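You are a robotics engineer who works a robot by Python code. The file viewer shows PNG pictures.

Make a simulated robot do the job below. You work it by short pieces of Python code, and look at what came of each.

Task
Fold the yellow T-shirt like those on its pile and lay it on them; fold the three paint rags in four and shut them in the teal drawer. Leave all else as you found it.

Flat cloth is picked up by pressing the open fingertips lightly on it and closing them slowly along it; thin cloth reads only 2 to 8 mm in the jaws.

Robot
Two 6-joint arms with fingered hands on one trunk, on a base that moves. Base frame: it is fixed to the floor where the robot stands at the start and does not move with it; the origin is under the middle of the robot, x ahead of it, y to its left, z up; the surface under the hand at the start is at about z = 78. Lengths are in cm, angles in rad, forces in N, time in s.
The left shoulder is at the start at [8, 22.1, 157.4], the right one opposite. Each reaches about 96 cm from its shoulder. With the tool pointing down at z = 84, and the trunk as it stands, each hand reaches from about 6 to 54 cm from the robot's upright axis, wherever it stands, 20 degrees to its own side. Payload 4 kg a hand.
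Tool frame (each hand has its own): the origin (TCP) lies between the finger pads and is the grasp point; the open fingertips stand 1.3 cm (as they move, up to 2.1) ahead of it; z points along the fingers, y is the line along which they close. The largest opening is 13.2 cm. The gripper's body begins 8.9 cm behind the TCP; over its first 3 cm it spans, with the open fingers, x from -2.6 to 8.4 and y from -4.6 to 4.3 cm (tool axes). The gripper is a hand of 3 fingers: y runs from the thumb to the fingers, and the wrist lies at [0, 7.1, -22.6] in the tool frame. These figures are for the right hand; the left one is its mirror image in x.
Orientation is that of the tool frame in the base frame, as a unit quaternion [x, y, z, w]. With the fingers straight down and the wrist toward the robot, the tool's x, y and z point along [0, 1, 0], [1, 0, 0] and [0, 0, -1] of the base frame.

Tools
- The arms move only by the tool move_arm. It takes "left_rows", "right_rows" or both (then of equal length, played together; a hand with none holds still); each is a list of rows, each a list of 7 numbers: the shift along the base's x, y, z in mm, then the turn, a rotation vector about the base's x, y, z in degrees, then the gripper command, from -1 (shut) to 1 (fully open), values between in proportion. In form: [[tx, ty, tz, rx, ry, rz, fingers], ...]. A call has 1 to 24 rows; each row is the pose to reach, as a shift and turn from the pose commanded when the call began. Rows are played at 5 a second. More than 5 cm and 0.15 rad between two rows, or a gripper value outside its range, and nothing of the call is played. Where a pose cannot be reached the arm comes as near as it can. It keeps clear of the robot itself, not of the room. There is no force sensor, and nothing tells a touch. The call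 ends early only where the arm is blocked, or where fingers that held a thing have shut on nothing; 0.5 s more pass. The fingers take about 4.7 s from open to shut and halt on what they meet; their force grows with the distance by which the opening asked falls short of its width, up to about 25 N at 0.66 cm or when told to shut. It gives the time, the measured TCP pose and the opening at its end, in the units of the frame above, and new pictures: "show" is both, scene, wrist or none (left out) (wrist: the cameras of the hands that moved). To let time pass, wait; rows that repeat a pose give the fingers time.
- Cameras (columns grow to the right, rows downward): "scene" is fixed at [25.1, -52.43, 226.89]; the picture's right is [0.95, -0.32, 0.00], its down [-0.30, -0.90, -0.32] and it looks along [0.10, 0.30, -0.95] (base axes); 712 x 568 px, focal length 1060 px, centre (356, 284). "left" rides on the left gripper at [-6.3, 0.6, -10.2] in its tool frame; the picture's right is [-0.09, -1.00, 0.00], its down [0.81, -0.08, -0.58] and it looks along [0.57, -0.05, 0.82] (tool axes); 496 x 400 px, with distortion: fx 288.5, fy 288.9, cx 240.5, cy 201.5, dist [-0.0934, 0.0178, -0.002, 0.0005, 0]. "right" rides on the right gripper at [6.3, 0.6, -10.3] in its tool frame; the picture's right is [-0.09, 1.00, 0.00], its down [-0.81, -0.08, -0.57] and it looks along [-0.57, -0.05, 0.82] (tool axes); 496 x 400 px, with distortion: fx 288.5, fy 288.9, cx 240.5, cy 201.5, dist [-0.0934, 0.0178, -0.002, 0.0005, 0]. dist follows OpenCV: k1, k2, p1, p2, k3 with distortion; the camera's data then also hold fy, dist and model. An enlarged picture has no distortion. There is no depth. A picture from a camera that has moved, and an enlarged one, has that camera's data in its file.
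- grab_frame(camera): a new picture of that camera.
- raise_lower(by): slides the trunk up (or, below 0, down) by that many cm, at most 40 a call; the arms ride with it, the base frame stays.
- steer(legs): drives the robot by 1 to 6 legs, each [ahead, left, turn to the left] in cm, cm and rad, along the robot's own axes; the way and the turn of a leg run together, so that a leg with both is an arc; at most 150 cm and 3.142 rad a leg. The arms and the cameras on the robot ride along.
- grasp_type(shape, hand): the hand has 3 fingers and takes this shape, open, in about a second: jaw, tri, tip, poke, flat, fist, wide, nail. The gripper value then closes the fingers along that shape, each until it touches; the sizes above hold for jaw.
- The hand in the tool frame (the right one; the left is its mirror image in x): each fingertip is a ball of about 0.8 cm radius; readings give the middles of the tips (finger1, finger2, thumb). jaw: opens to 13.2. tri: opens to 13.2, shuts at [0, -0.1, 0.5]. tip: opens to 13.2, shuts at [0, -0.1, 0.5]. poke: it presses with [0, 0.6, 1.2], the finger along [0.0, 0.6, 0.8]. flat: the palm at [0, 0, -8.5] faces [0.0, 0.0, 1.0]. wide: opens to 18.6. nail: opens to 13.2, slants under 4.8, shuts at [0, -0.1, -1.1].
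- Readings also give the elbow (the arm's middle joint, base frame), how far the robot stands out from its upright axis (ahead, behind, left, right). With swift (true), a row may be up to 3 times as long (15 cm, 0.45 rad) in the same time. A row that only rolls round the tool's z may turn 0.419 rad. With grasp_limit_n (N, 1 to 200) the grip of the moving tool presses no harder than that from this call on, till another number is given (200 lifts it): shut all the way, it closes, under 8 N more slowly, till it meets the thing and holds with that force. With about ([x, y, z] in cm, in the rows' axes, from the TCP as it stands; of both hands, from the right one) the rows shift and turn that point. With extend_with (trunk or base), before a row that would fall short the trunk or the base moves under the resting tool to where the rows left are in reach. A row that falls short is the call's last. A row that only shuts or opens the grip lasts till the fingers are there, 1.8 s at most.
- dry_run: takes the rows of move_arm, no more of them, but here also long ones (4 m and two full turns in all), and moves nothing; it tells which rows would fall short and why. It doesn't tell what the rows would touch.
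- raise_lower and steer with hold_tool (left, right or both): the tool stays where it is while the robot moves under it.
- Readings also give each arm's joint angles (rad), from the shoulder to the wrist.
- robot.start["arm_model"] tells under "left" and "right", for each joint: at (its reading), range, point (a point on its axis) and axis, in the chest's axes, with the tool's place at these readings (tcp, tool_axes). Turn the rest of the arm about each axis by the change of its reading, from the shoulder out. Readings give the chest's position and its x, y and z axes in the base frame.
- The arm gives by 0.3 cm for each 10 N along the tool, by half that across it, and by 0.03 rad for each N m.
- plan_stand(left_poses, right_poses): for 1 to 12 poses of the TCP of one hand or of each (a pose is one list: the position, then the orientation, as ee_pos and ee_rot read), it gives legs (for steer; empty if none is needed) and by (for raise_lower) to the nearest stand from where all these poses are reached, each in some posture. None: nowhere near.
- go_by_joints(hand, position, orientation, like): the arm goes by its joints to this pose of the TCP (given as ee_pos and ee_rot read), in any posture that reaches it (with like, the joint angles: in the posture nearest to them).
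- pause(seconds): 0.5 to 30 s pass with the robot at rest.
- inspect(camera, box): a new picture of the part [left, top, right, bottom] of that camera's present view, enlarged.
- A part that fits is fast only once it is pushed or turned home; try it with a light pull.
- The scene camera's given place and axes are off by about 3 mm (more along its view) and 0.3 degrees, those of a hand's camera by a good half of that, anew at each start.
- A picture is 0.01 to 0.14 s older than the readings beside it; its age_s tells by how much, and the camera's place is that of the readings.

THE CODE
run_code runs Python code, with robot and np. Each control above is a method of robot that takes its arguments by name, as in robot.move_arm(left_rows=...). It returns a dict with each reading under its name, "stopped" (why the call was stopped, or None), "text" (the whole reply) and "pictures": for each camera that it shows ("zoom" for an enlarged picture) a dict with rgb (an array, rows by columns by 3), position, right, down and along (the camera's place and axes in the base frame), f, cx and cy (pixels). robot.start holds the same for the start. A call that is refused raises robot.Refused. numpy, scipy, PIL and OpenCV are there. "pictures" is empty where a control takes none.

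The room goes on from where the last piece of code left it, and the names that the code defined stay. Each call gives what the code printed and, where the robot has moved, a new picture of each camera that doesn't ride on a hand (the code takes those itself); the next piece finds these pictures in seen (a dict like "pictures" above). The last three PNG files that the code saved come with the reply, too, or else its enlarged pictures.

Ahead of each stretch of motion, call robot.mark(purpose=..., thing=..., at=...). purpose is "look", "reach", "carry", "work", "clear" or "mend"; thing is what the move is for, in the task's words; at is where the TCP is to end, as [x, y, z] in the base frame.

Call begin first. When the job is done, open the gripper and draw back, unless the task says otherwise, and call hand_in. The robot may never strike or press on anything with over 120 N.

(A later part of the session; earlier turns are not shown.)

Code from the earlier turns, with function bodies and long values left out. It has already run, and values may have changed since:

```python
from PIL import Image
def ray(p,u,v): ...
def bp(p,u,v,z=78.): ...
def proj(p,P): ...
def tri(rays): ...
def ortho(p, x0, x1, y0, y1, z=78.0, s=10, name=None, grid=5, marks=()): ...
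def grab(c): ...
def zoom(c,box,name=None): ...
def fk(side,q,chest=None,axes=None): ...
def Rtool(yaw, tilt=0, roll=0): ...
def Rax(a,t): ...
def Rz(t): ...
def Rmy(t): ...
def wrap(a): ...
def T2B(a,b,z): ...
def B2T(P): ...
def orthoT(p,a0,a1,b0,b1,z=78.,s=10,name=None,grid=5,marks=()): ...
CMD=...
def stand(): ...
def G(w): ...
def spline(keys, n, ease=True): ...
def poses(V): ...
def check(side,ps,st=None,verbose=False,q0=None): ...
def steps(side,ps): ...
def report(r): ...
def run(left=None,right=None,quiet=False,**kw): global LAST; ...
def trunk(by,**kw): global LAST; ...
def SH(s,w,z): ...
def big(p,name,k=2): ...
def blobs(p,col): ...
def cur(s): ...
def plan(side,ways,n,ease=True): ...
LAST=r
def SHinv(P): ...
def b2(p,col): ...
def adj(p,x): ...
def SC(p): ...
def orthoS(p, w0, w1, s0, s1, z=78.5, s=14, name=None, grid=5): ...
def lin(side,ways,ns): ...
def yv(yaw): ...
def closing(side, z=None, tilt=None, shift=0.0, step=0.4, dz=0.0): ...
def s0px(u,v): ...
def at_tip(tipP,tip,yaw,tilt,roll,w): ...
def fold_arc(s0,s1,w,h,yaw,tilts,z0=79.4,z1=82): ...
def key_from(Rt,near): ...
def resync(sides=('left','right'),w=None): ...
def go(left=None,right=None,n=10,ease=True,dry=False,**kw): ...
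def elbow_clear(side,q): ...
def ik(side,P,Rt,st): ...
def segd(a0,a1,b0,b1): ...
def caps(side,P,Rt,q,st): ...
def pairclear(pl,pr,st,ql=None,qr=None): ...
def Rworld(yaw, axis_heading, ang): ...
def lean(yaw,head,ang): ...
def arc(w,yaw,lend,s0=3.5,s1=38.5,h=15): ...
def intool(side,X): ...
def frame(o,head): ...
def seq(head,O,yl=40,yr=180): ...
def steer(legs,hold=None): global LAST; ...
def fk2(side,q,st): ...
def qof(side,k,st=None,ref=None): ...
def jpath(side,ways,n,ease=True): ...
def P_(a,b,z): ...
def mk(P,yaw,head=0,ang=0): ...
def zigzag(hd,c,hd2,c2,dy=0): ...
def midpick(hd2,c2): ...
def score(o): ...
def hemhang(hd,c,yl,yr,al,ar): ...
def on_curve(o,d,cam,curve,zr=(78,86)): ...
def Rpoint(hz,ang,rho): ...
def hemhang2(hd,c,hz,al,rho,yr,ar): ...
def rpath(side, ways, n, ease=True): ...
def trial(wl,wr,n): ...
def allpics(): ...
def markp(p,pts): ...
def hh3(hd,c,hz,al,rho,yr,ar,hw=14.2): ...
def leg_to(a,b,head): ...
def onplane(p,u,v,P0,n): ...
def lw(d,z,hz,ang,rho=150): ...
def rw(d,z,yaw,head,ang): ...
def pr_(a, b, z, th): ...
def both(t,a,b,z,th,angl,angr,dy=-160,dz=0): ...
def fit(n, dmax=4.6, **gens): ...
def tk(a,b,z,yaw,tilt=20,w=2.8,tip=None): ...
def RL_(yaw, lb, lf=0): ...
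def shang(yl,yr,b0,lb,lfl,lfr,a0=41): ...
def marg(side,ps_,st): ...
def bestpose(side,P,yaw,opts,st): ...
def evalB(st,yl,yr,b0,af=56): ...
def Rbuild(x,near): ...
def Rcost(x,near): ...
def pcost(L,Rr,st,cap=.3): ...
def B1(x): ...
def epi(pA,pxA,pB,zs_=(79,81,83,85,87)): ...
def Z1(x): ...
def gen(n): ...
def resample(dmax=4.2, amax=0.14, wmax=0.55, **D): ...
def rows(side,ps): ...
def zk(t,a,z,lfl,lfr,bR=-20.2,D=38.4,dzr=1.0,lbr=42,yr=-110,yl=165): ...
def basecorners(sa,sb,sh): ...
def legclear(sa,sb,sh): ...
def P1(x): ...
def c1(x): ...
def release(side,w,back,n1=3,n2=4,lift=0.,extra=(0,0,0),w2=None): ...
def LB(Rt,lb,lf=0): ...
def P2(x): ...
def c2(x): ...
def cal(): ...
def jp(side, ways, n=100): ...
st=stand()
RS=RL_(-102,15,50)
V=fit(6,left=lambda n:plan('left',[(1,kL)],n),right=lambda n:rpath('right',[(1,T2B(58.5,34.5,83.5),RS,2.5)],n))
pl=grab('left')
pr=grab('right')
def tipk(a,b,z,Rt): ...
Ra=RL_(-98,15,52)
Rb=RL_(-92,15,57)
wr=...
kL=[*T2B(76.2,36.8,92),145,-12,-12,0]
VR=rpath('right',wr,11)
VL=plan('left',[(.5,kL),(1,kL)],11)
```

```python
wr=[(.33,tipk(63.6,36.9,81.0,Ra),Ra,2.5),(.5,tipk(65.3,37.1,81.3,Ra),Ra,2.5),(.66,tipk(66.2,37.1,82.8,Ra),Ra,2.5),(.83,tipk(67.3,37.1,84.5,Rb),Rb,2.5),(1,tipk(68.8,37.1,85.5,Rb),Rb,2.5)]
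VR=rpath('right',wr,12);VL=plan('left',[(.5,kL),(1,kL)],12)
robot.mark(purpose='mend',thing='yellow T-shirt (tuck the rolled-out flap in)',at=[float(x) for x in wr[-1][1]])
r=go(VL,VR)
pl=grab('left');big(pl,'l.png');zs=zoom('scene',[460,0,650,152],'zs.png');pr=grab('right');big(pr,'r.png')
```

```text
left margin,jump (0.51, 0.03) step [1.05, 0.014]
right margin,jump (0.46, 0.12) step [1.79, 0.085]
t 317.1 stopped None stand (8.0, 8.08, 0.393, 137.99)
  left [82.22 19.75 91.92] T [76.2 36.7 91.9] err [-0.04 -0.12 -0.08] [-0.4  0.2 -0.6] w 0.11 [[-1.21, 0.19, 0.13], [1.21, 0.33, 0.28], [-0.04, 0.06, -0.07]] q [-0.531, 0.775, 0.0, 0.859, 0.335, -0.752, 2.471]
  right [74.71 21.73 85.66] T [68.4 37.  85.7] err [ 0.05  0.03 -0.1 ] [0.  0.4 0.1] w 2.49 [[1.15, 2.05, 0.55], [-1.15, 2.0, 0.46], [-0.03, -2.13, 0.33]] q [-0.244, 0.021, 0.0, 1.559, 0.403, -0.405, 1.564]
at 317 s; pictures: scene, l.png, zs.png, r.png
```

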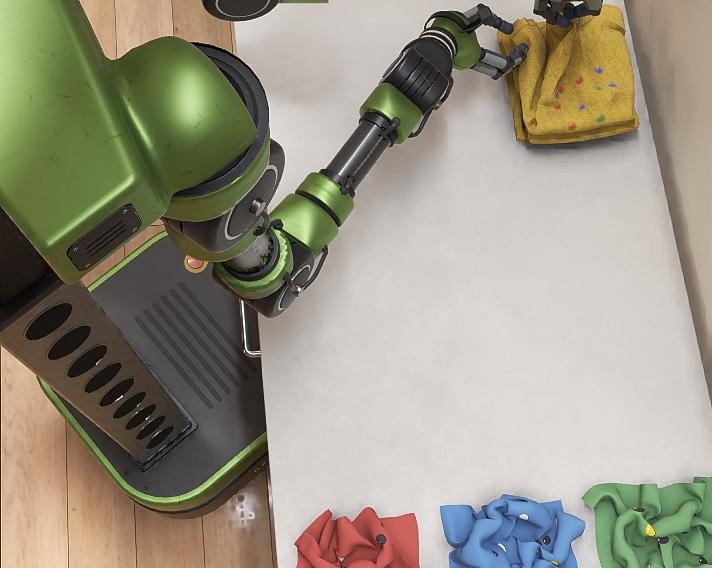

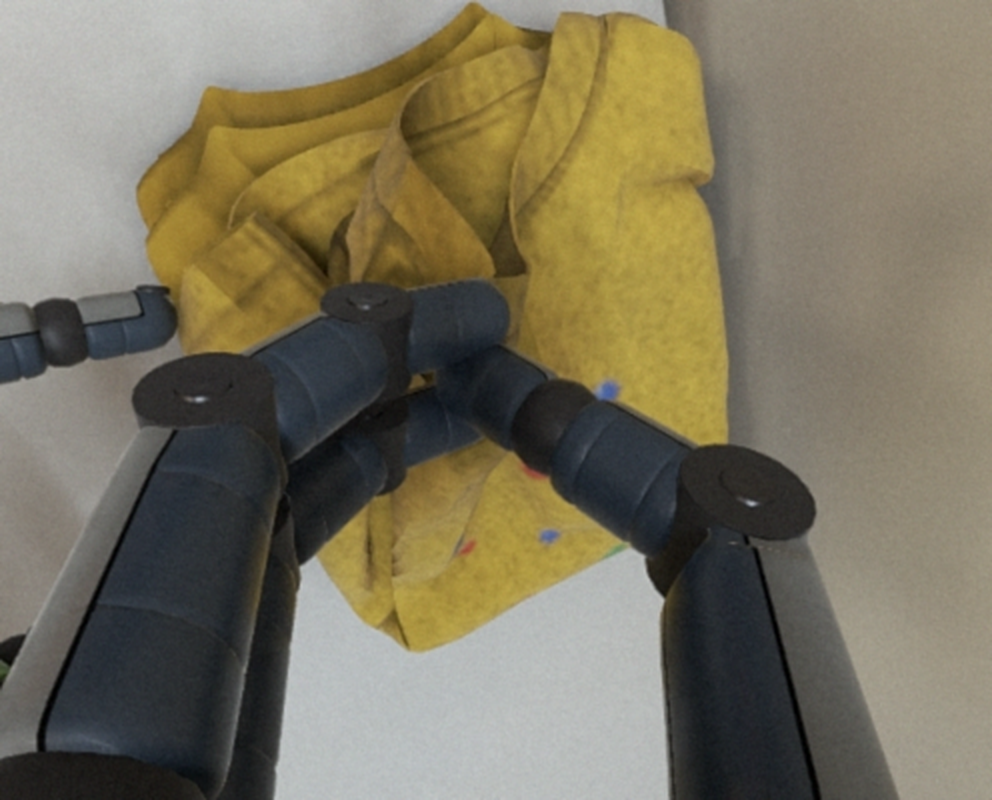

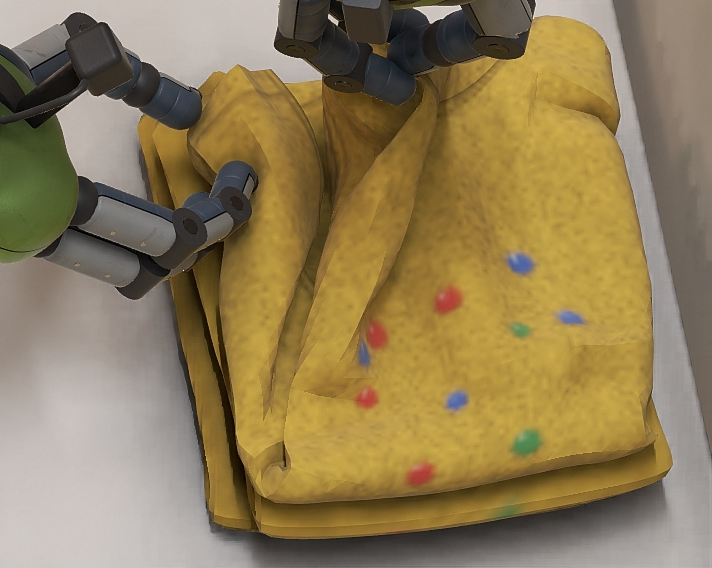

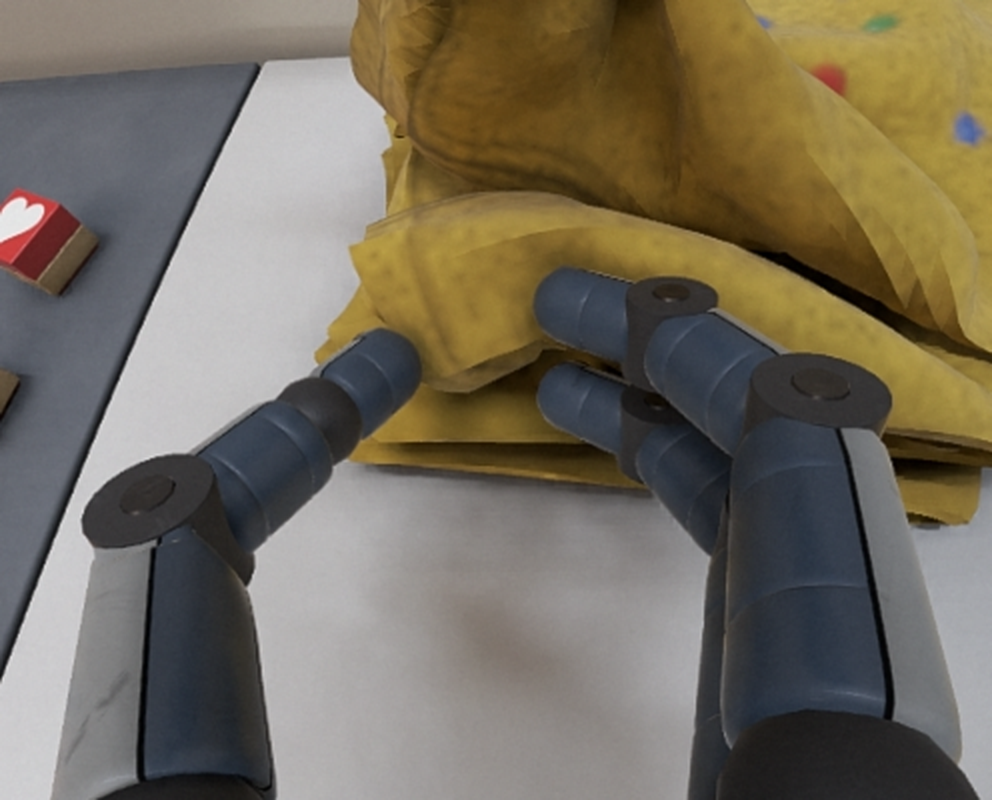

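```python
zs=zoom('scene',[490,0,590,80],'zs.png');zl=zoom('left',[60,40,230,180],'zl.png');zr=zoom('right',[150,50,400,250],'zr.png')
```

```text
at 317 s; pictures: zs.png, zl.png, zr.png
```

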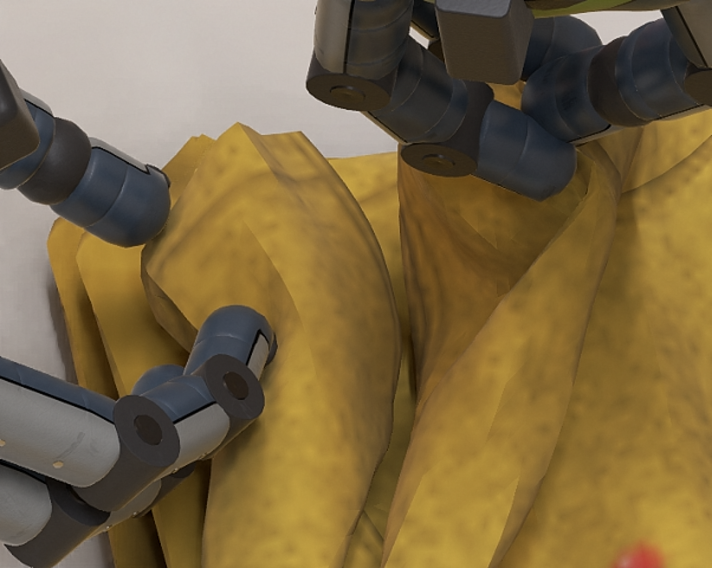

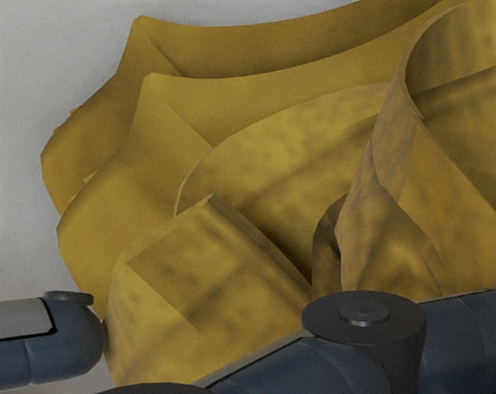

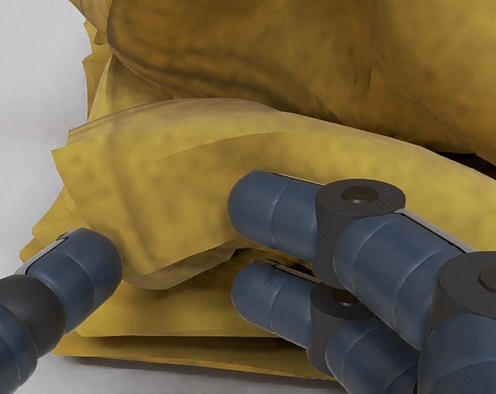

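```python
S_=SC(zs)
for nm,rs in[('flapcorner',[(zl,210,195),(S_,301,132),(zr,68,130)]),('old nose',[(zl,127,262),(S_,238,122),(zr,52,151)])]:
    X,e=tri([ray(*q) for q in rs]);print(nm,B2T(X).round(1),np.round(e,2))
P=np.array(LAST['right_ee_pos']);Rt=CMD['right']['R']
for t in[[1.15, 2.05, 0.55], [-1.15, 2.0, 0.46], [-0.03, -2.13, 0.33]]:print(B2T(P+Rt@t).round(1))
for nm,px in[('seam',(400,340)),('seam2',(385,260)),('seam3',(360,520)),('curtain',(402,230)),('curtain2',(415,400))]:
    print(nm,[(B2T(bp(S_,*px,z)).round(1),np.round(proj(zr,bp(S_,*px,z)))) for z in(83,84,85,86,87)])
for px in[(176,212),(215,147),(300,98)]:print(px,[B2T(bp(zl,*px,z)).round(1) for z in(82,83)])
```

```text
flapcorner [72.3 40.7 85.3] [0.04 0.06 0.04]
old nose [70.6 40.2 86.7] [0.06 0.12 0.09]
[69.9 35.2 86.2]
[68.6 35.1 84.3]
[68.2 39.2 85.6]
seam [(array([74.3, 36.7, 83. ]), array([[230., 133.]])), (array([74. , 36.2, 84. ]), array([[247., 117.]])), (array([73.7, 35.6, 85. ]), array([[266., 100.]])), (array([73.5, 35. , 86. ]), array([[289.,  79.]])), (array([73.2, 34.4, 87. ]), array([[316.,  55.]]))]
seam2 [(array([74.3, 38.7, 83. ]), array([[166., 130.]])), (array([74. , 38.2, 84. ]), array([[178., 115.]])), (array([73.7, 37.6, 85. ]), array([[192.,  98.]])), (array([73.5, 37. , 86. ]), array([[209.,  78.]])), (array([73.2, 36.4, 87. ]), array([[229.,  54.]]))]
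seam3 [(array([72.7, 32.5, 83. ]), array([[376., 185.]])), (array([72.4, 31.9, 84. ]), array([[405., 172.]])), (array([72.1, 31.4, 85. ]), array([[439., 157.]])), (array([71.9, 30.8, 86. ]), array([[480., 139.]])), (array([71.6, 30.3, 87. ]), array([[529., 117.]]))]
curtain [(array([74.8, 39.4, 83. ]), array([[147., 117.]])), (array([74.5, 38.8, 84. ]), array([[158., 101.]])), (array([74.2, 38.3, 85. ]), array([[170.,  83.]])), (array([73.9, 37.7, 86. ]), array([[185.,  62.]])), (array([73.7, 37.1, 87. ]), array([[202.,  38.]]))]
curtain2 [(array([74.3, 35.2, 83. ]), array([[280., 132.]])), (array([74.1, 34.7, 84. ]), array([[301., 117.]])), (array([73.8, 34.1, 85. ]), array([[325.,  99.]])), (array([73.5, 33.5, 86. ]), array([[353.,  78.]])), (array([73.3, 33. , 87. ]), array([[386.,  53.]]))]
(176, 212) [array([70.8, 40.4, 82. ]), array([71. , 40.5, 83. ])]
(215, 147) [array([72.4, 41.5, 82. ]), array([72.5, 41.5, 83. ])]
(300, 98) [array([74.7, 41.9, 82. ]), array([74.7, 41.9, 83. ])]
at 317 s; pictures: none, as the robot has not moved
```

```python
wr=[(.4,tipk(71,37.0,85.8,Rb),Rb,2.5),(.75,tipk(72.9,36.9,85.3,Rb),Rb,2.5),(1,tipk(73.9,36.9,84.4,Rb),Rb,2.5)]
kL=[*T2B(78.6,35.6,92.5),145,-12,-12,0]
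VR=rpath('right',wr,8);VL=plan('left',[(.45,kL),(1,kL)],8)
print(pairclear(poses(VL),poses(VR),st))
r=go(VL,VR)
pl=grab('left');big(pl,'l.png');zs=zoom('scene',[460,0,650,152],'zs.png');pr=grab('right');big(pr,'r.png')
```

```text
((1.9, 7, 'f1', 'cam'), 0.28, 0.67)
left margin,jump (0.28, 0.09) step [1.06, 0.0]
right margin,jump (0.67, 0.05) step [0.97, 0.0]
t 319.2 stopped None stand (8.0, 8.08, 0.393, 138.0)
  left [84.27 18.11 92.44] T [78.5 35.5 92.4] err [-0.08 -0.08 -0.06] [-0.4  0.2 -0.6] w 0.11 [[-1.21, 0.19, 0.13], [1.21, 0.33, 0.28], [-0.04, 0.06, -0.07]] q [-0.552, 0.89, 0.0, 0.658, 0.346, -0.663, 2.456]
  right [79.58 20.43 84.7 ] T [73.5 36.8 84.7] err [-0.02 -0.    0.04] [-0.1  0.4  0. ] w 2.51 [[1.15, 2.05, 0.55], [-1.15, 2.0, 0.46], [-0.03, -2.13, 0.33]] q [-0.15, 0.117, 0.0, 1.415, 0.641, -0.412, 1.302]
at 319 s; pictures: scene, l.png, zs.png, r.png
```

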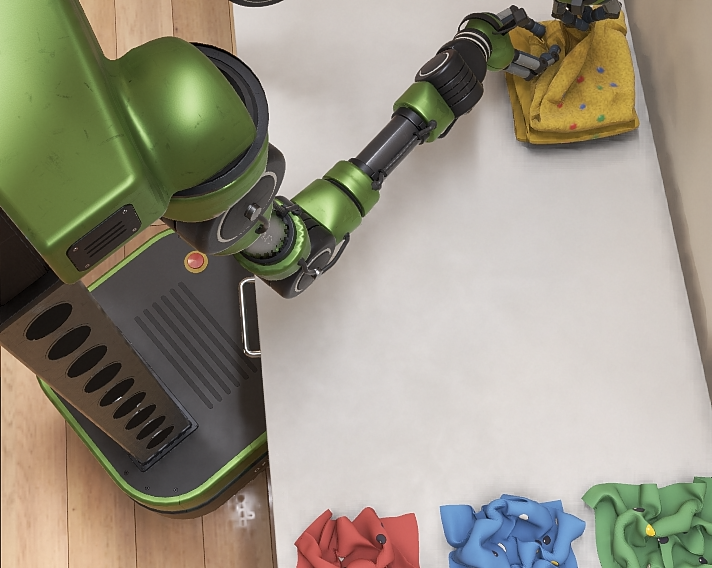

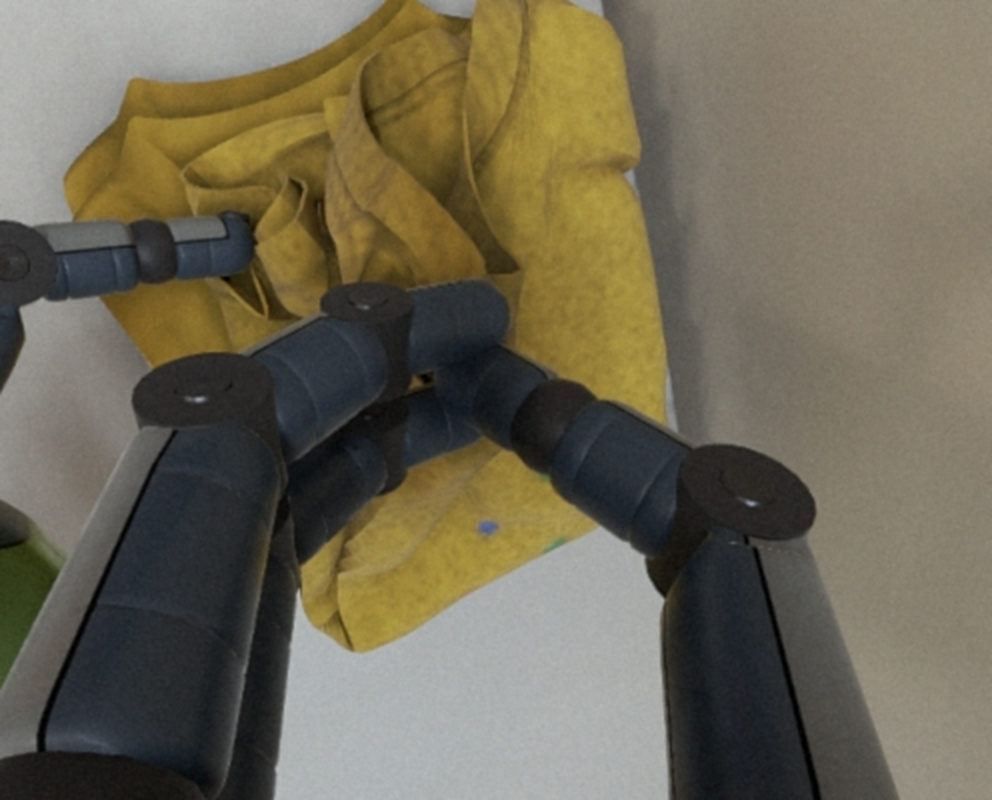

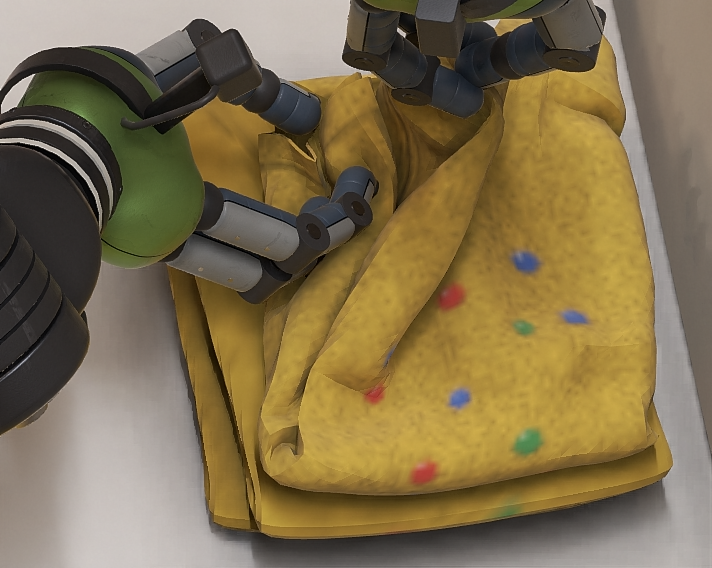

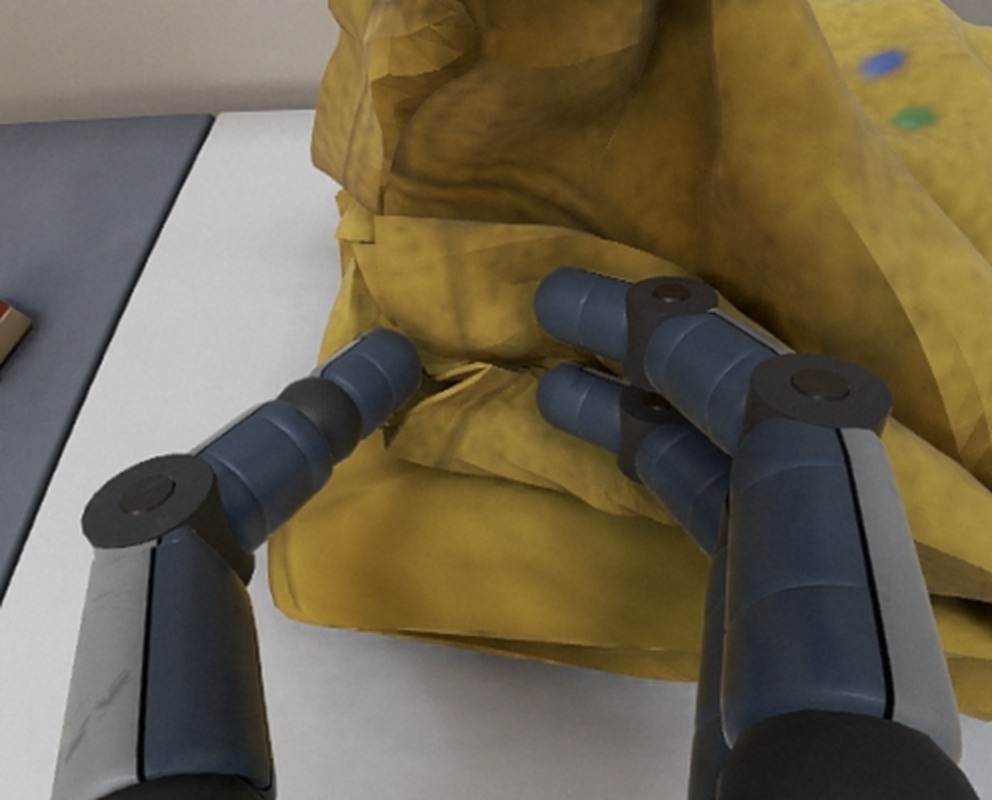

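```python
zs=zoom('scene',[510,0,590,64],'zs.png');zl=zoom('left',[70,45,210,165],'zl.png');zr=zoom('right',[140,70,340,250],'zr.png')
```

```text
at 319 s; pictures: zs.png, zl.png, zr.png
```

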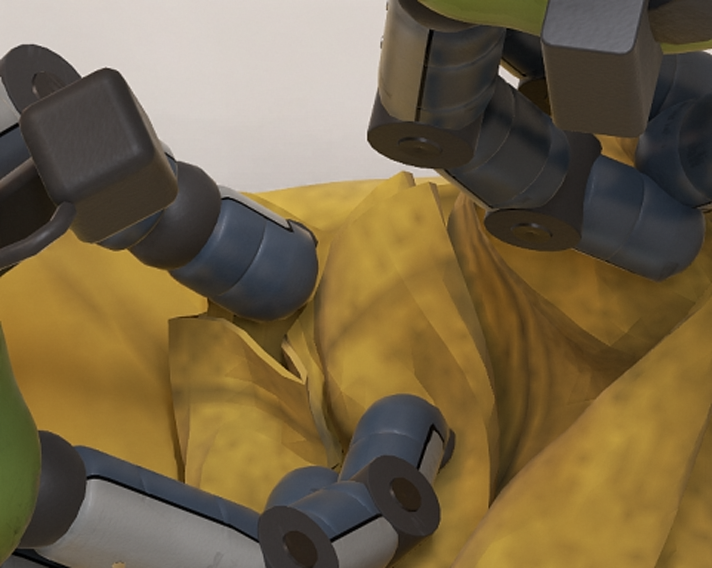

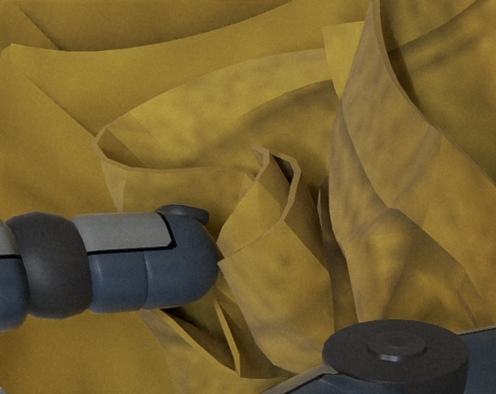

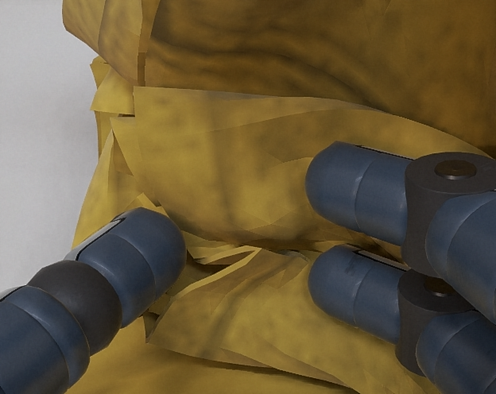

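```python
wr=[(.5,tipk(72.6,36.9,85.9,Rb),Rb,2.5),(1,tipk(69.5,36.7,87.0,Rb),Rb,2.5)]
r=go(None,rpath('right',wr,6))
pl=grab('left');big(pl,'l.png');zs=zoom('scene',[480,0,620,112],'zs.png');pr=grab('right');big(pr,'r.png')
```

```text
right margin,jump (0.67, 0.07) step [1.48, 0.0]
t 320.8 stopped None stand (8.0, 8.08, 0.393, 137.99)
  left [84.32 18.12 92.42] T [78.6 35.5 92.4] err [-0.03 -0.07 -0.08] [-0.4  0.2 -0.6] w 0.11 [[-1.21, 0.19, 0.13], [1.21, 0.33, 0.28], [-0.04, 0.06, -0.07]] q [-0.552, 0.89, 0.0, 0.656, 0.346, -0.663, 2.456]
  right [75.31 21.13 87.2 ] T [69.1 36.6 87.2] err [ 0.05 -0.04 -0.06] [-0.1  0.4  0. ] w 2.31 [[1.14, 2.1, 0.55], [-1.24, 2.12, 0.61], [-0.03, -2.13, 0.33]] q [-0.223, 0.021, 0.0, 1.604, 0.407, -0.456, 1.56]
at 321 s; pictures: scene, l.png, zs.png, r.png
```

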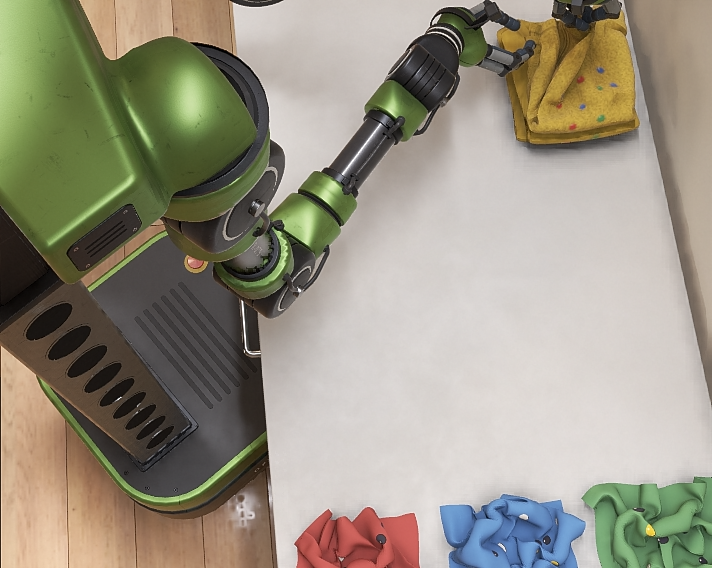

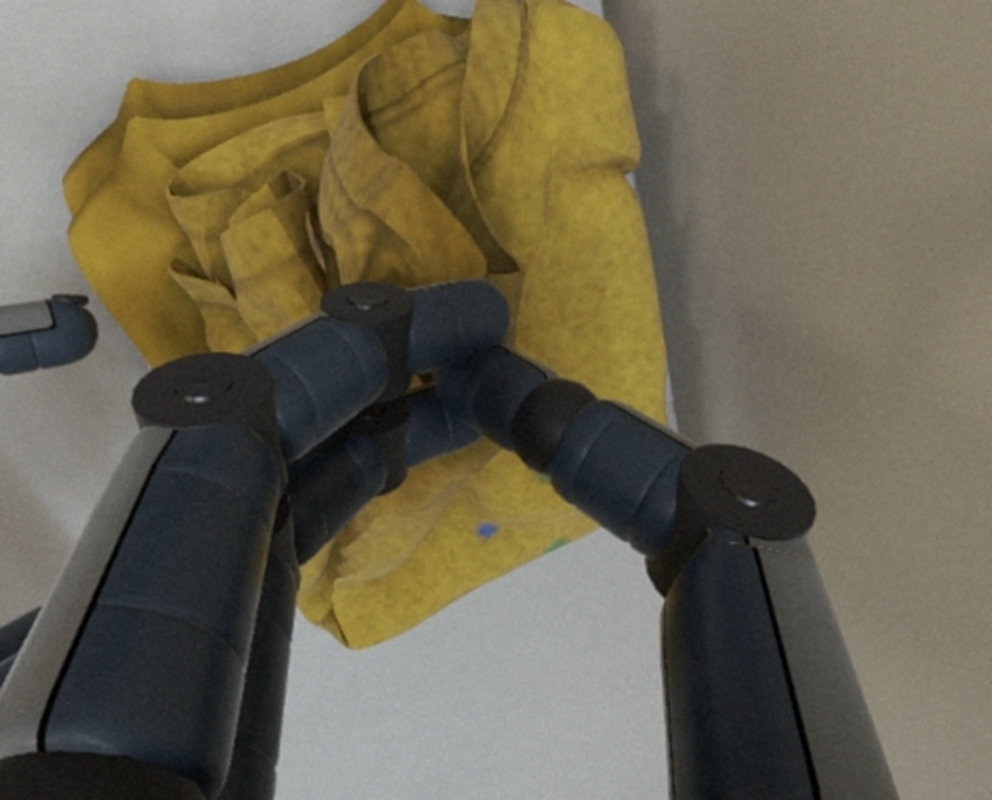

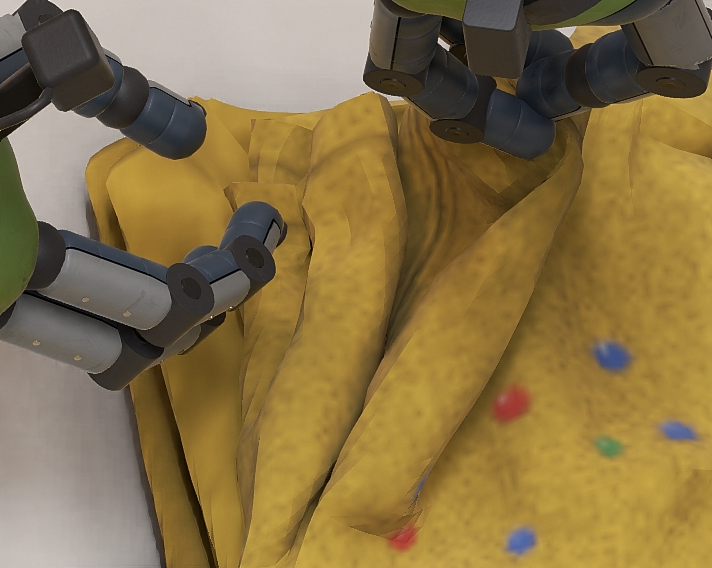

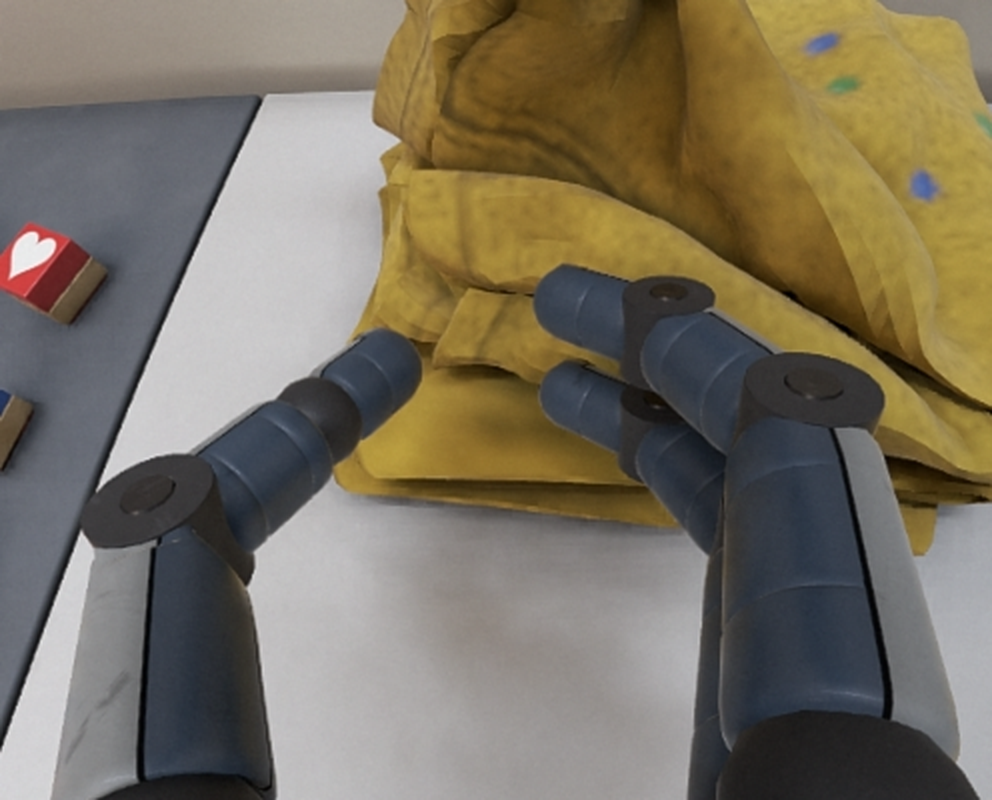

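```python
wl=[(.35,[*T2B(76,37.4,92.2),145,-12,-11,0]),(.7,[*T2B(73.2,39.4,89.6),145,-10,-10,0]),(1,[*T2B(72.3,40.0,85.9),145,-7,-9,0])]
wr=[(.5,T2B(63,32,89.5),RL_(-94,15,52),2.5),(1,T2B(62,27,91),RL_(-96,15,45),2.5)]
VL=plan('left',wl,10);VR=rpath('right',wr,10)
print(pairclear(poses(VL),poses(VR),st))
robot.mark(purpose='mend',thing='yellow T-shirt (lay its top half back)',at=[float(x) for x in wl[-1][1][:3]])
r=go(VL,VR)
pl=grab('left');big(pl,'l.png');zs=zoom('scene',[460,0,650,152],'zs.png');pr=grab('right');big(pr,'r.png')
```

```text
((5.1, 0, 'f1', 'tip'), 0.31, 0.35)
left margin,jump (0.31, 0.08) step [1.71, 0.022]
right margin,jump (0.35, 0.08) step [2.21, 0.033]
t 323.2 stopped None stand (8.0, 8.08, 0.393, 137.99)
  left [79.06 23.75 85.87] T [72.3 39.9 85.9] err [-0.06 -0.07 -0.03] [-0.3  0.2 -0.4] w 0.11 [[-1.21, 0.19, 0.13], [1.21, 0.33, 0.28], [-0.04, 0.06, -0.07]] q [-0.471, 0.733, 0.0, 0.792, 0.405, -0.768, 2.377]
  right [66.33 13.3  90.93] T [62.  27.  90.9] err [ 0.02  0.01 -0.07] [-0.   0.1 -0.1] w 2.31 [[1.14, 2.1, 0.55], [-1.24, 2.12, 0.61], [-0.03, -2.13, 0.33]] q [-0.105, -0.241, 0.0, 2.056, 0.503, -0.768, 1.688]
at 323 s; pictures: scene, l.png, zs.png, r.png
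```

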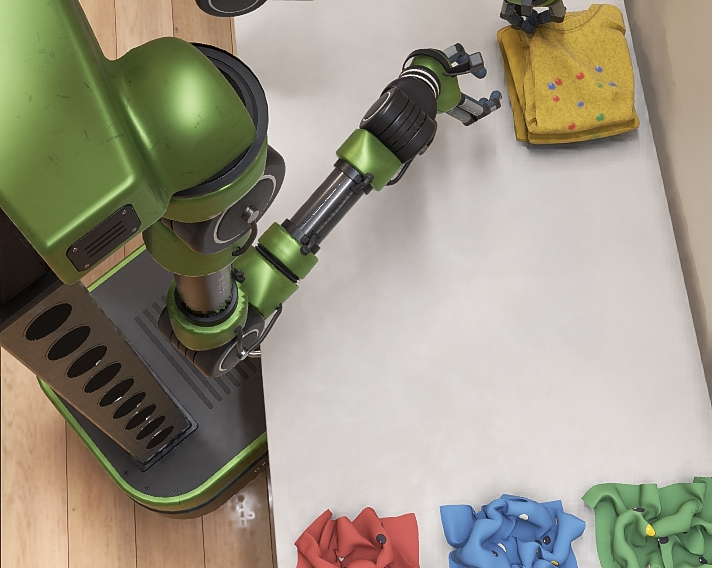

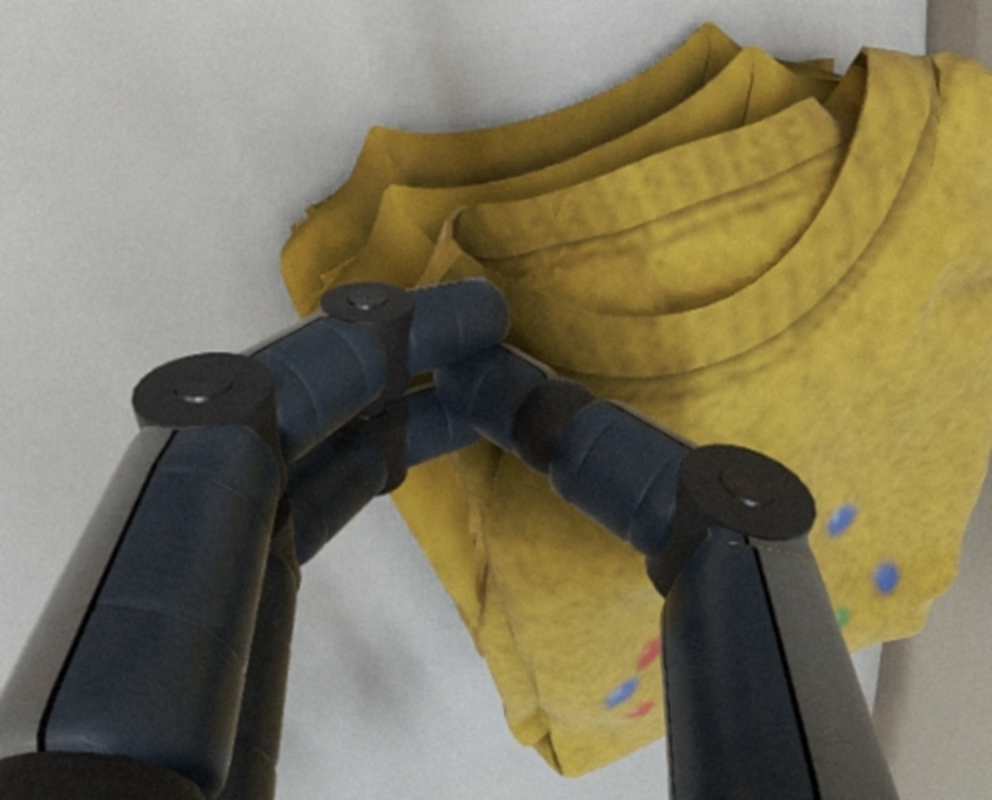

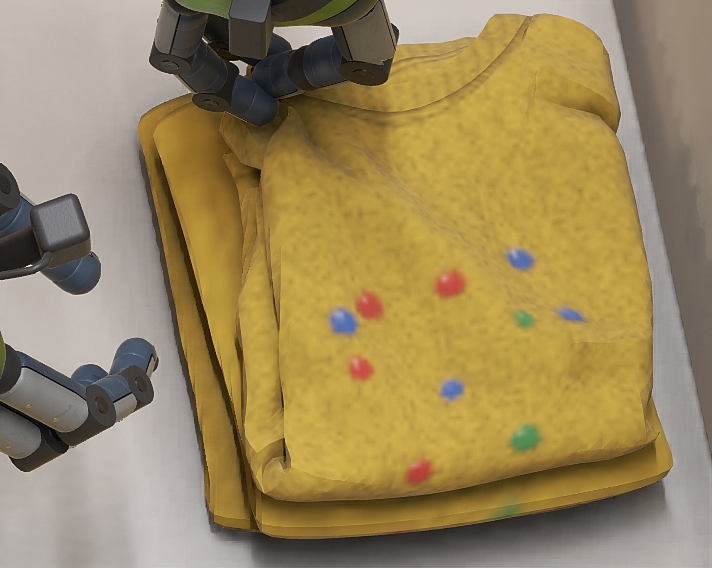

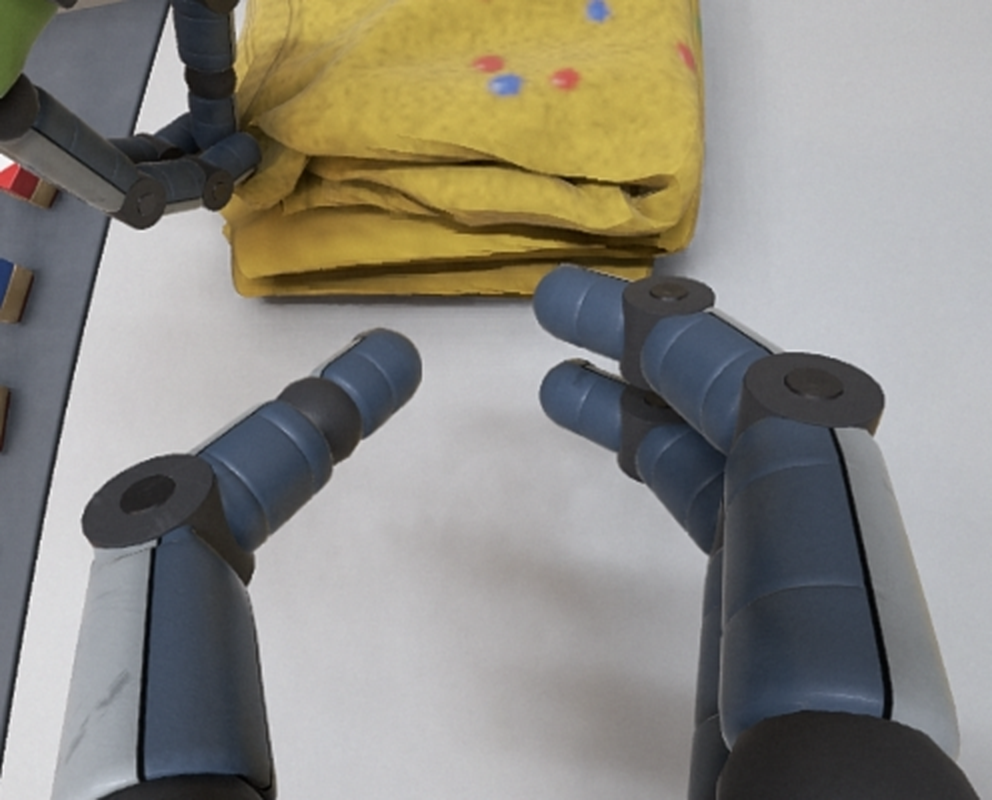

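```python
k0=np.array(cur('left'));k1=k0.copy();k1[:3]+=yv(145)*1.1+[0,0,-.3];k1[6]=2.2
k2=k1.copy();k2[:3]+=[0,0,2.5];k2[6]=3.2
k3=np.array([*T2B(64,42,95),148,-20,-5,5])
V=np.vstack([lin('left',[k1,k2],[5,2]),spline([(0,k2),(1,k3)],4,False)])
robot.mark(purpose='clear',thing='yellow T-shirt',at=[float(x) for x in k3[:3]])
r=go(V)
pl=grab('left');big(pl,'l.png');zs=zoom('scene',[460,0,650,152],'zs.png');pr=grab('right');big(pr,'r.png')
```

```text
left margin,jump (0.45, 0.2) step [2.54, 0.06]
t 326.1 stopped None stand (8.0, 8.07, 0.393, 137.99)
  left [71.39 27.48 94.97] T [64.  41.9 95. ] err [-0.04 -0.05 -0.03] [-0.2  0.  -0.5] w 4.95 [[-1.18, 3.31, 0.51], [1.23, 3.3, 0.53], [-0.04, -3.43, 0.37]] q [-0.353, 0.386, 0.0, 1.562, 0.538, -1.028, 2.471]
  right [66.35 13.32 90.9 ] T [62.  27.  90.9] err [ 0.04  0.03 -0.1 ] [ 0.1  0.2 -0.1] w 2.31 [[1.14, 2.1, 0.55], [-1.24, 2.12, 0.61], [-0.03, -2.13, 0.33]] q [-0.105, -0.239, 0.0, 2.054, 0.501, -0.768, 1.689]
at 326 s; pictures: scene, l.png, zs.png, r.png
```

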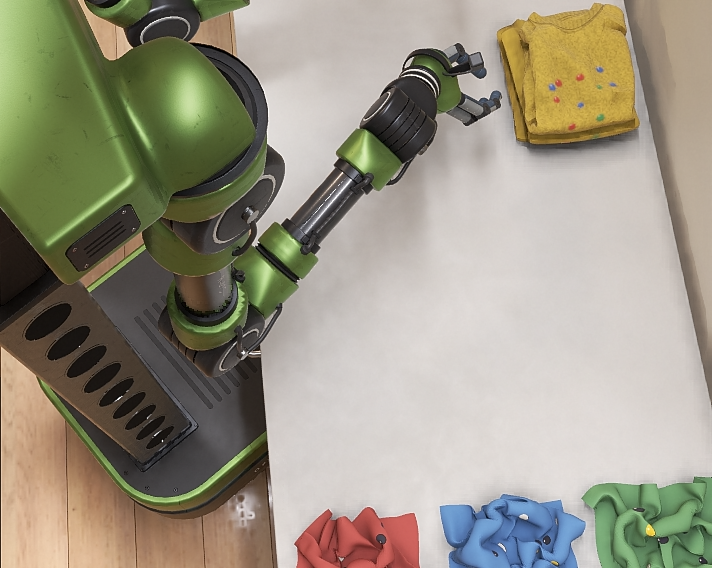

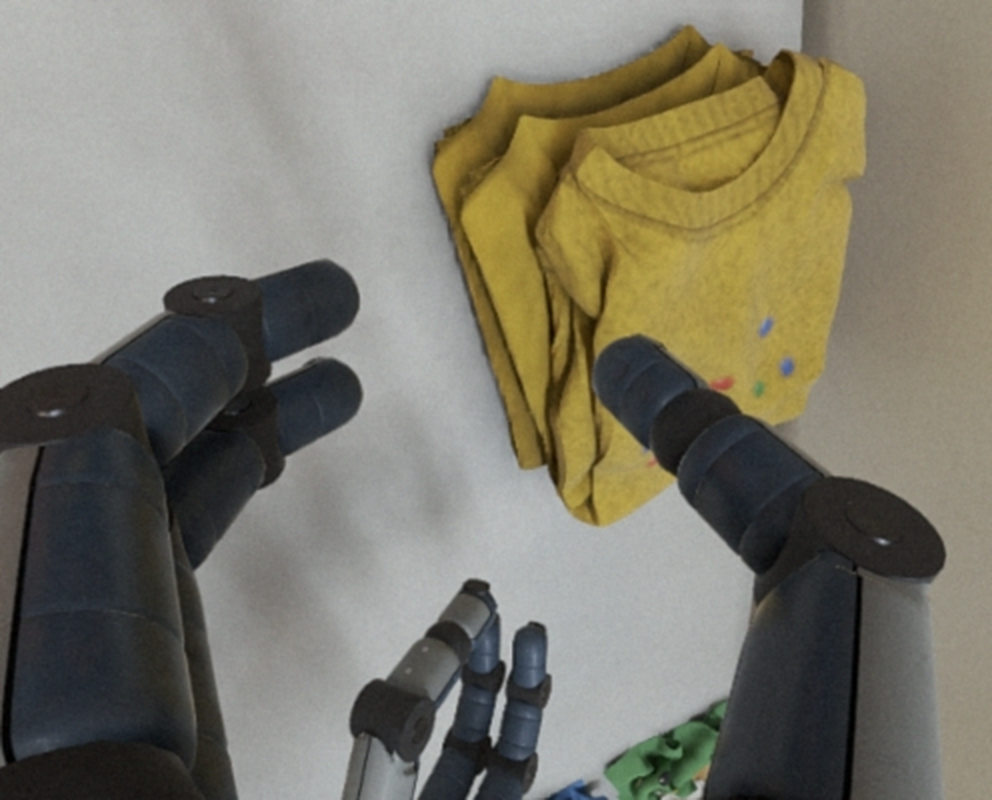

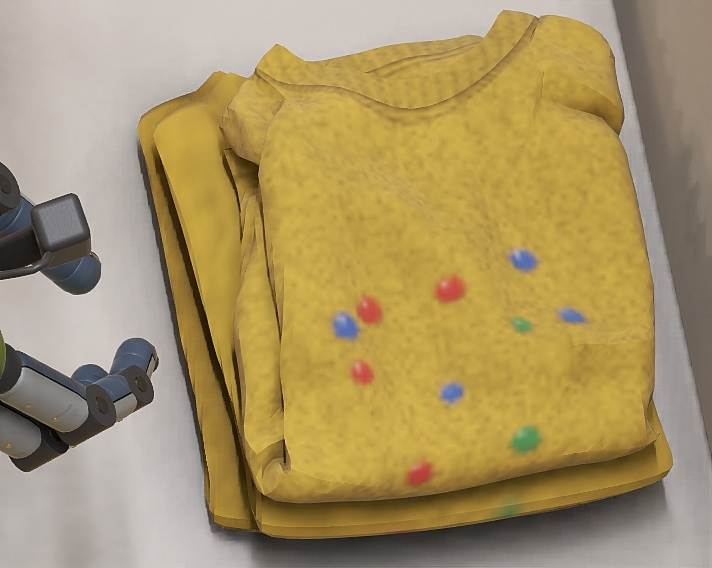

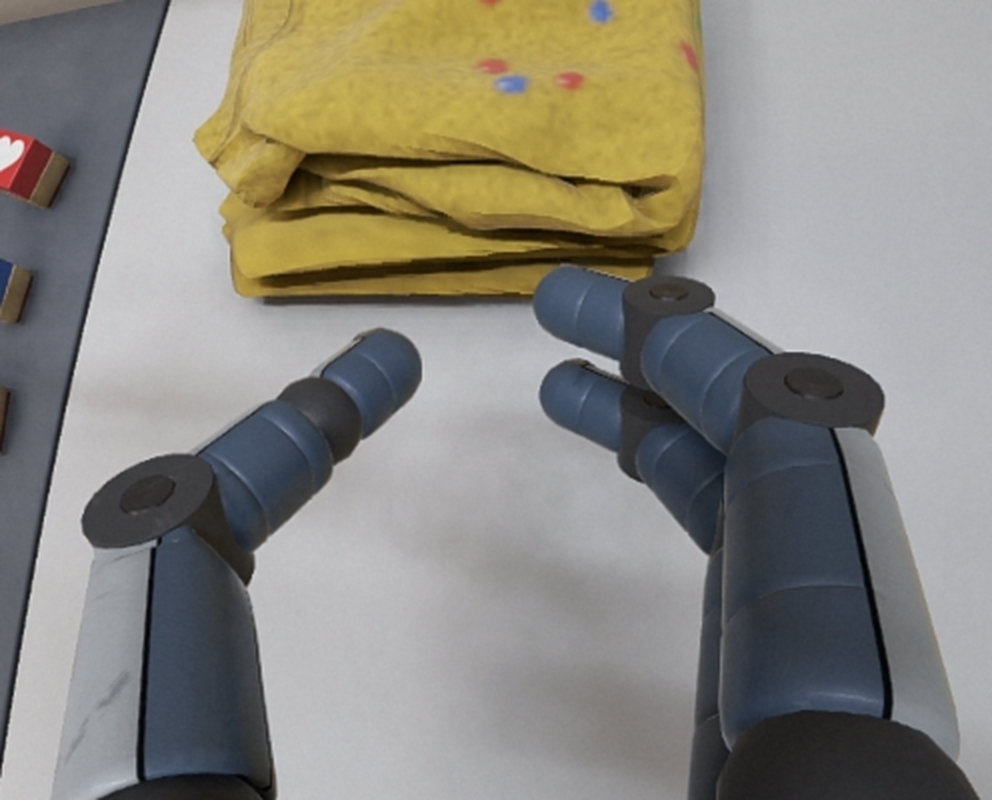

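```python
S_=SC(zs)
for nm,rs in[('blue1',[(S_,346,326),(pr,511/2,84/2)]),('red1',[(S_,369,310),(pr,492/2,66/2),(pl,722/2,384/2)]),('red2',[(S_,362,372),(pr,568/2,81/2)]),('blue2',[(S_,452,392),(pr,600/2,11/2)]),('blue3',[(S_,523,261),(pl,766/2,327/2)]),('blue4',[(S_,571,316),(pl,786/2,367/2)]),('green',[(S_,521,325),(pl,759/2,388/2)]),('collar near',[(S_,275,44),(pl,597/2,149/2),(pr,194/2,134/2)]),('pile top corner',[(S_,156,128),(pl,462/2,205/2),(pr,247/2,277/2)]),('pile bottom corner',[(S_,138,122),(pl,434/2,152/2),(pr,240/2,294/2)]),('pile bottom near fold',[(S_,212,523),(pl,521/2,468/2)])]:
    X,e=tri([ray(*q) for q in rs]);print(nm,B2T(X).round(1),np.round(e,2))
p0=robot.start['pictures']['scene']
c0=Image.fromarray(p0['rgb']).crop((440,0,660,176)).resize((880,704),Image.LANCZOS);c1=Image.fromarray(grab('scene')['rgb']).crop((440,0,660,176)).resize((880,704),Image.LANCZOS)
Image.fromarray(np.hstack([np.array(c0),np.array(c1)])).save('cmp.png')
```

```text
blue1 [73.3 28.4 85.6] [0.08 0.08]
red1 [75.5 29.6 85.4] [1.08 1.02 2.05]
red2 [73.7 26.6 85.1] [0.09 0.09]
blue2 [77.4 25.7 84.3] [0.07 0.07]
blue3 [81.1 30.9 85.1] [0.03 0.03]
blue4 [82.4 28.  85.4] [0.02 0.02]
green [80.3 27.7 85.7] [0.03 0.03]
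collar near [72.9 42.2 84.6] [0.09 0.02 0.09]
pile top corner [68.1 40.9 81.1] [0.13 0.07 0.17]
pile bottom corner [68.  42.8 78.9] [0.05 0.12 0.07]
pile bottom near fold [68.1 23.5 79.2] [0.03 0.03]
at 326 s; pictures: cmp.png
```

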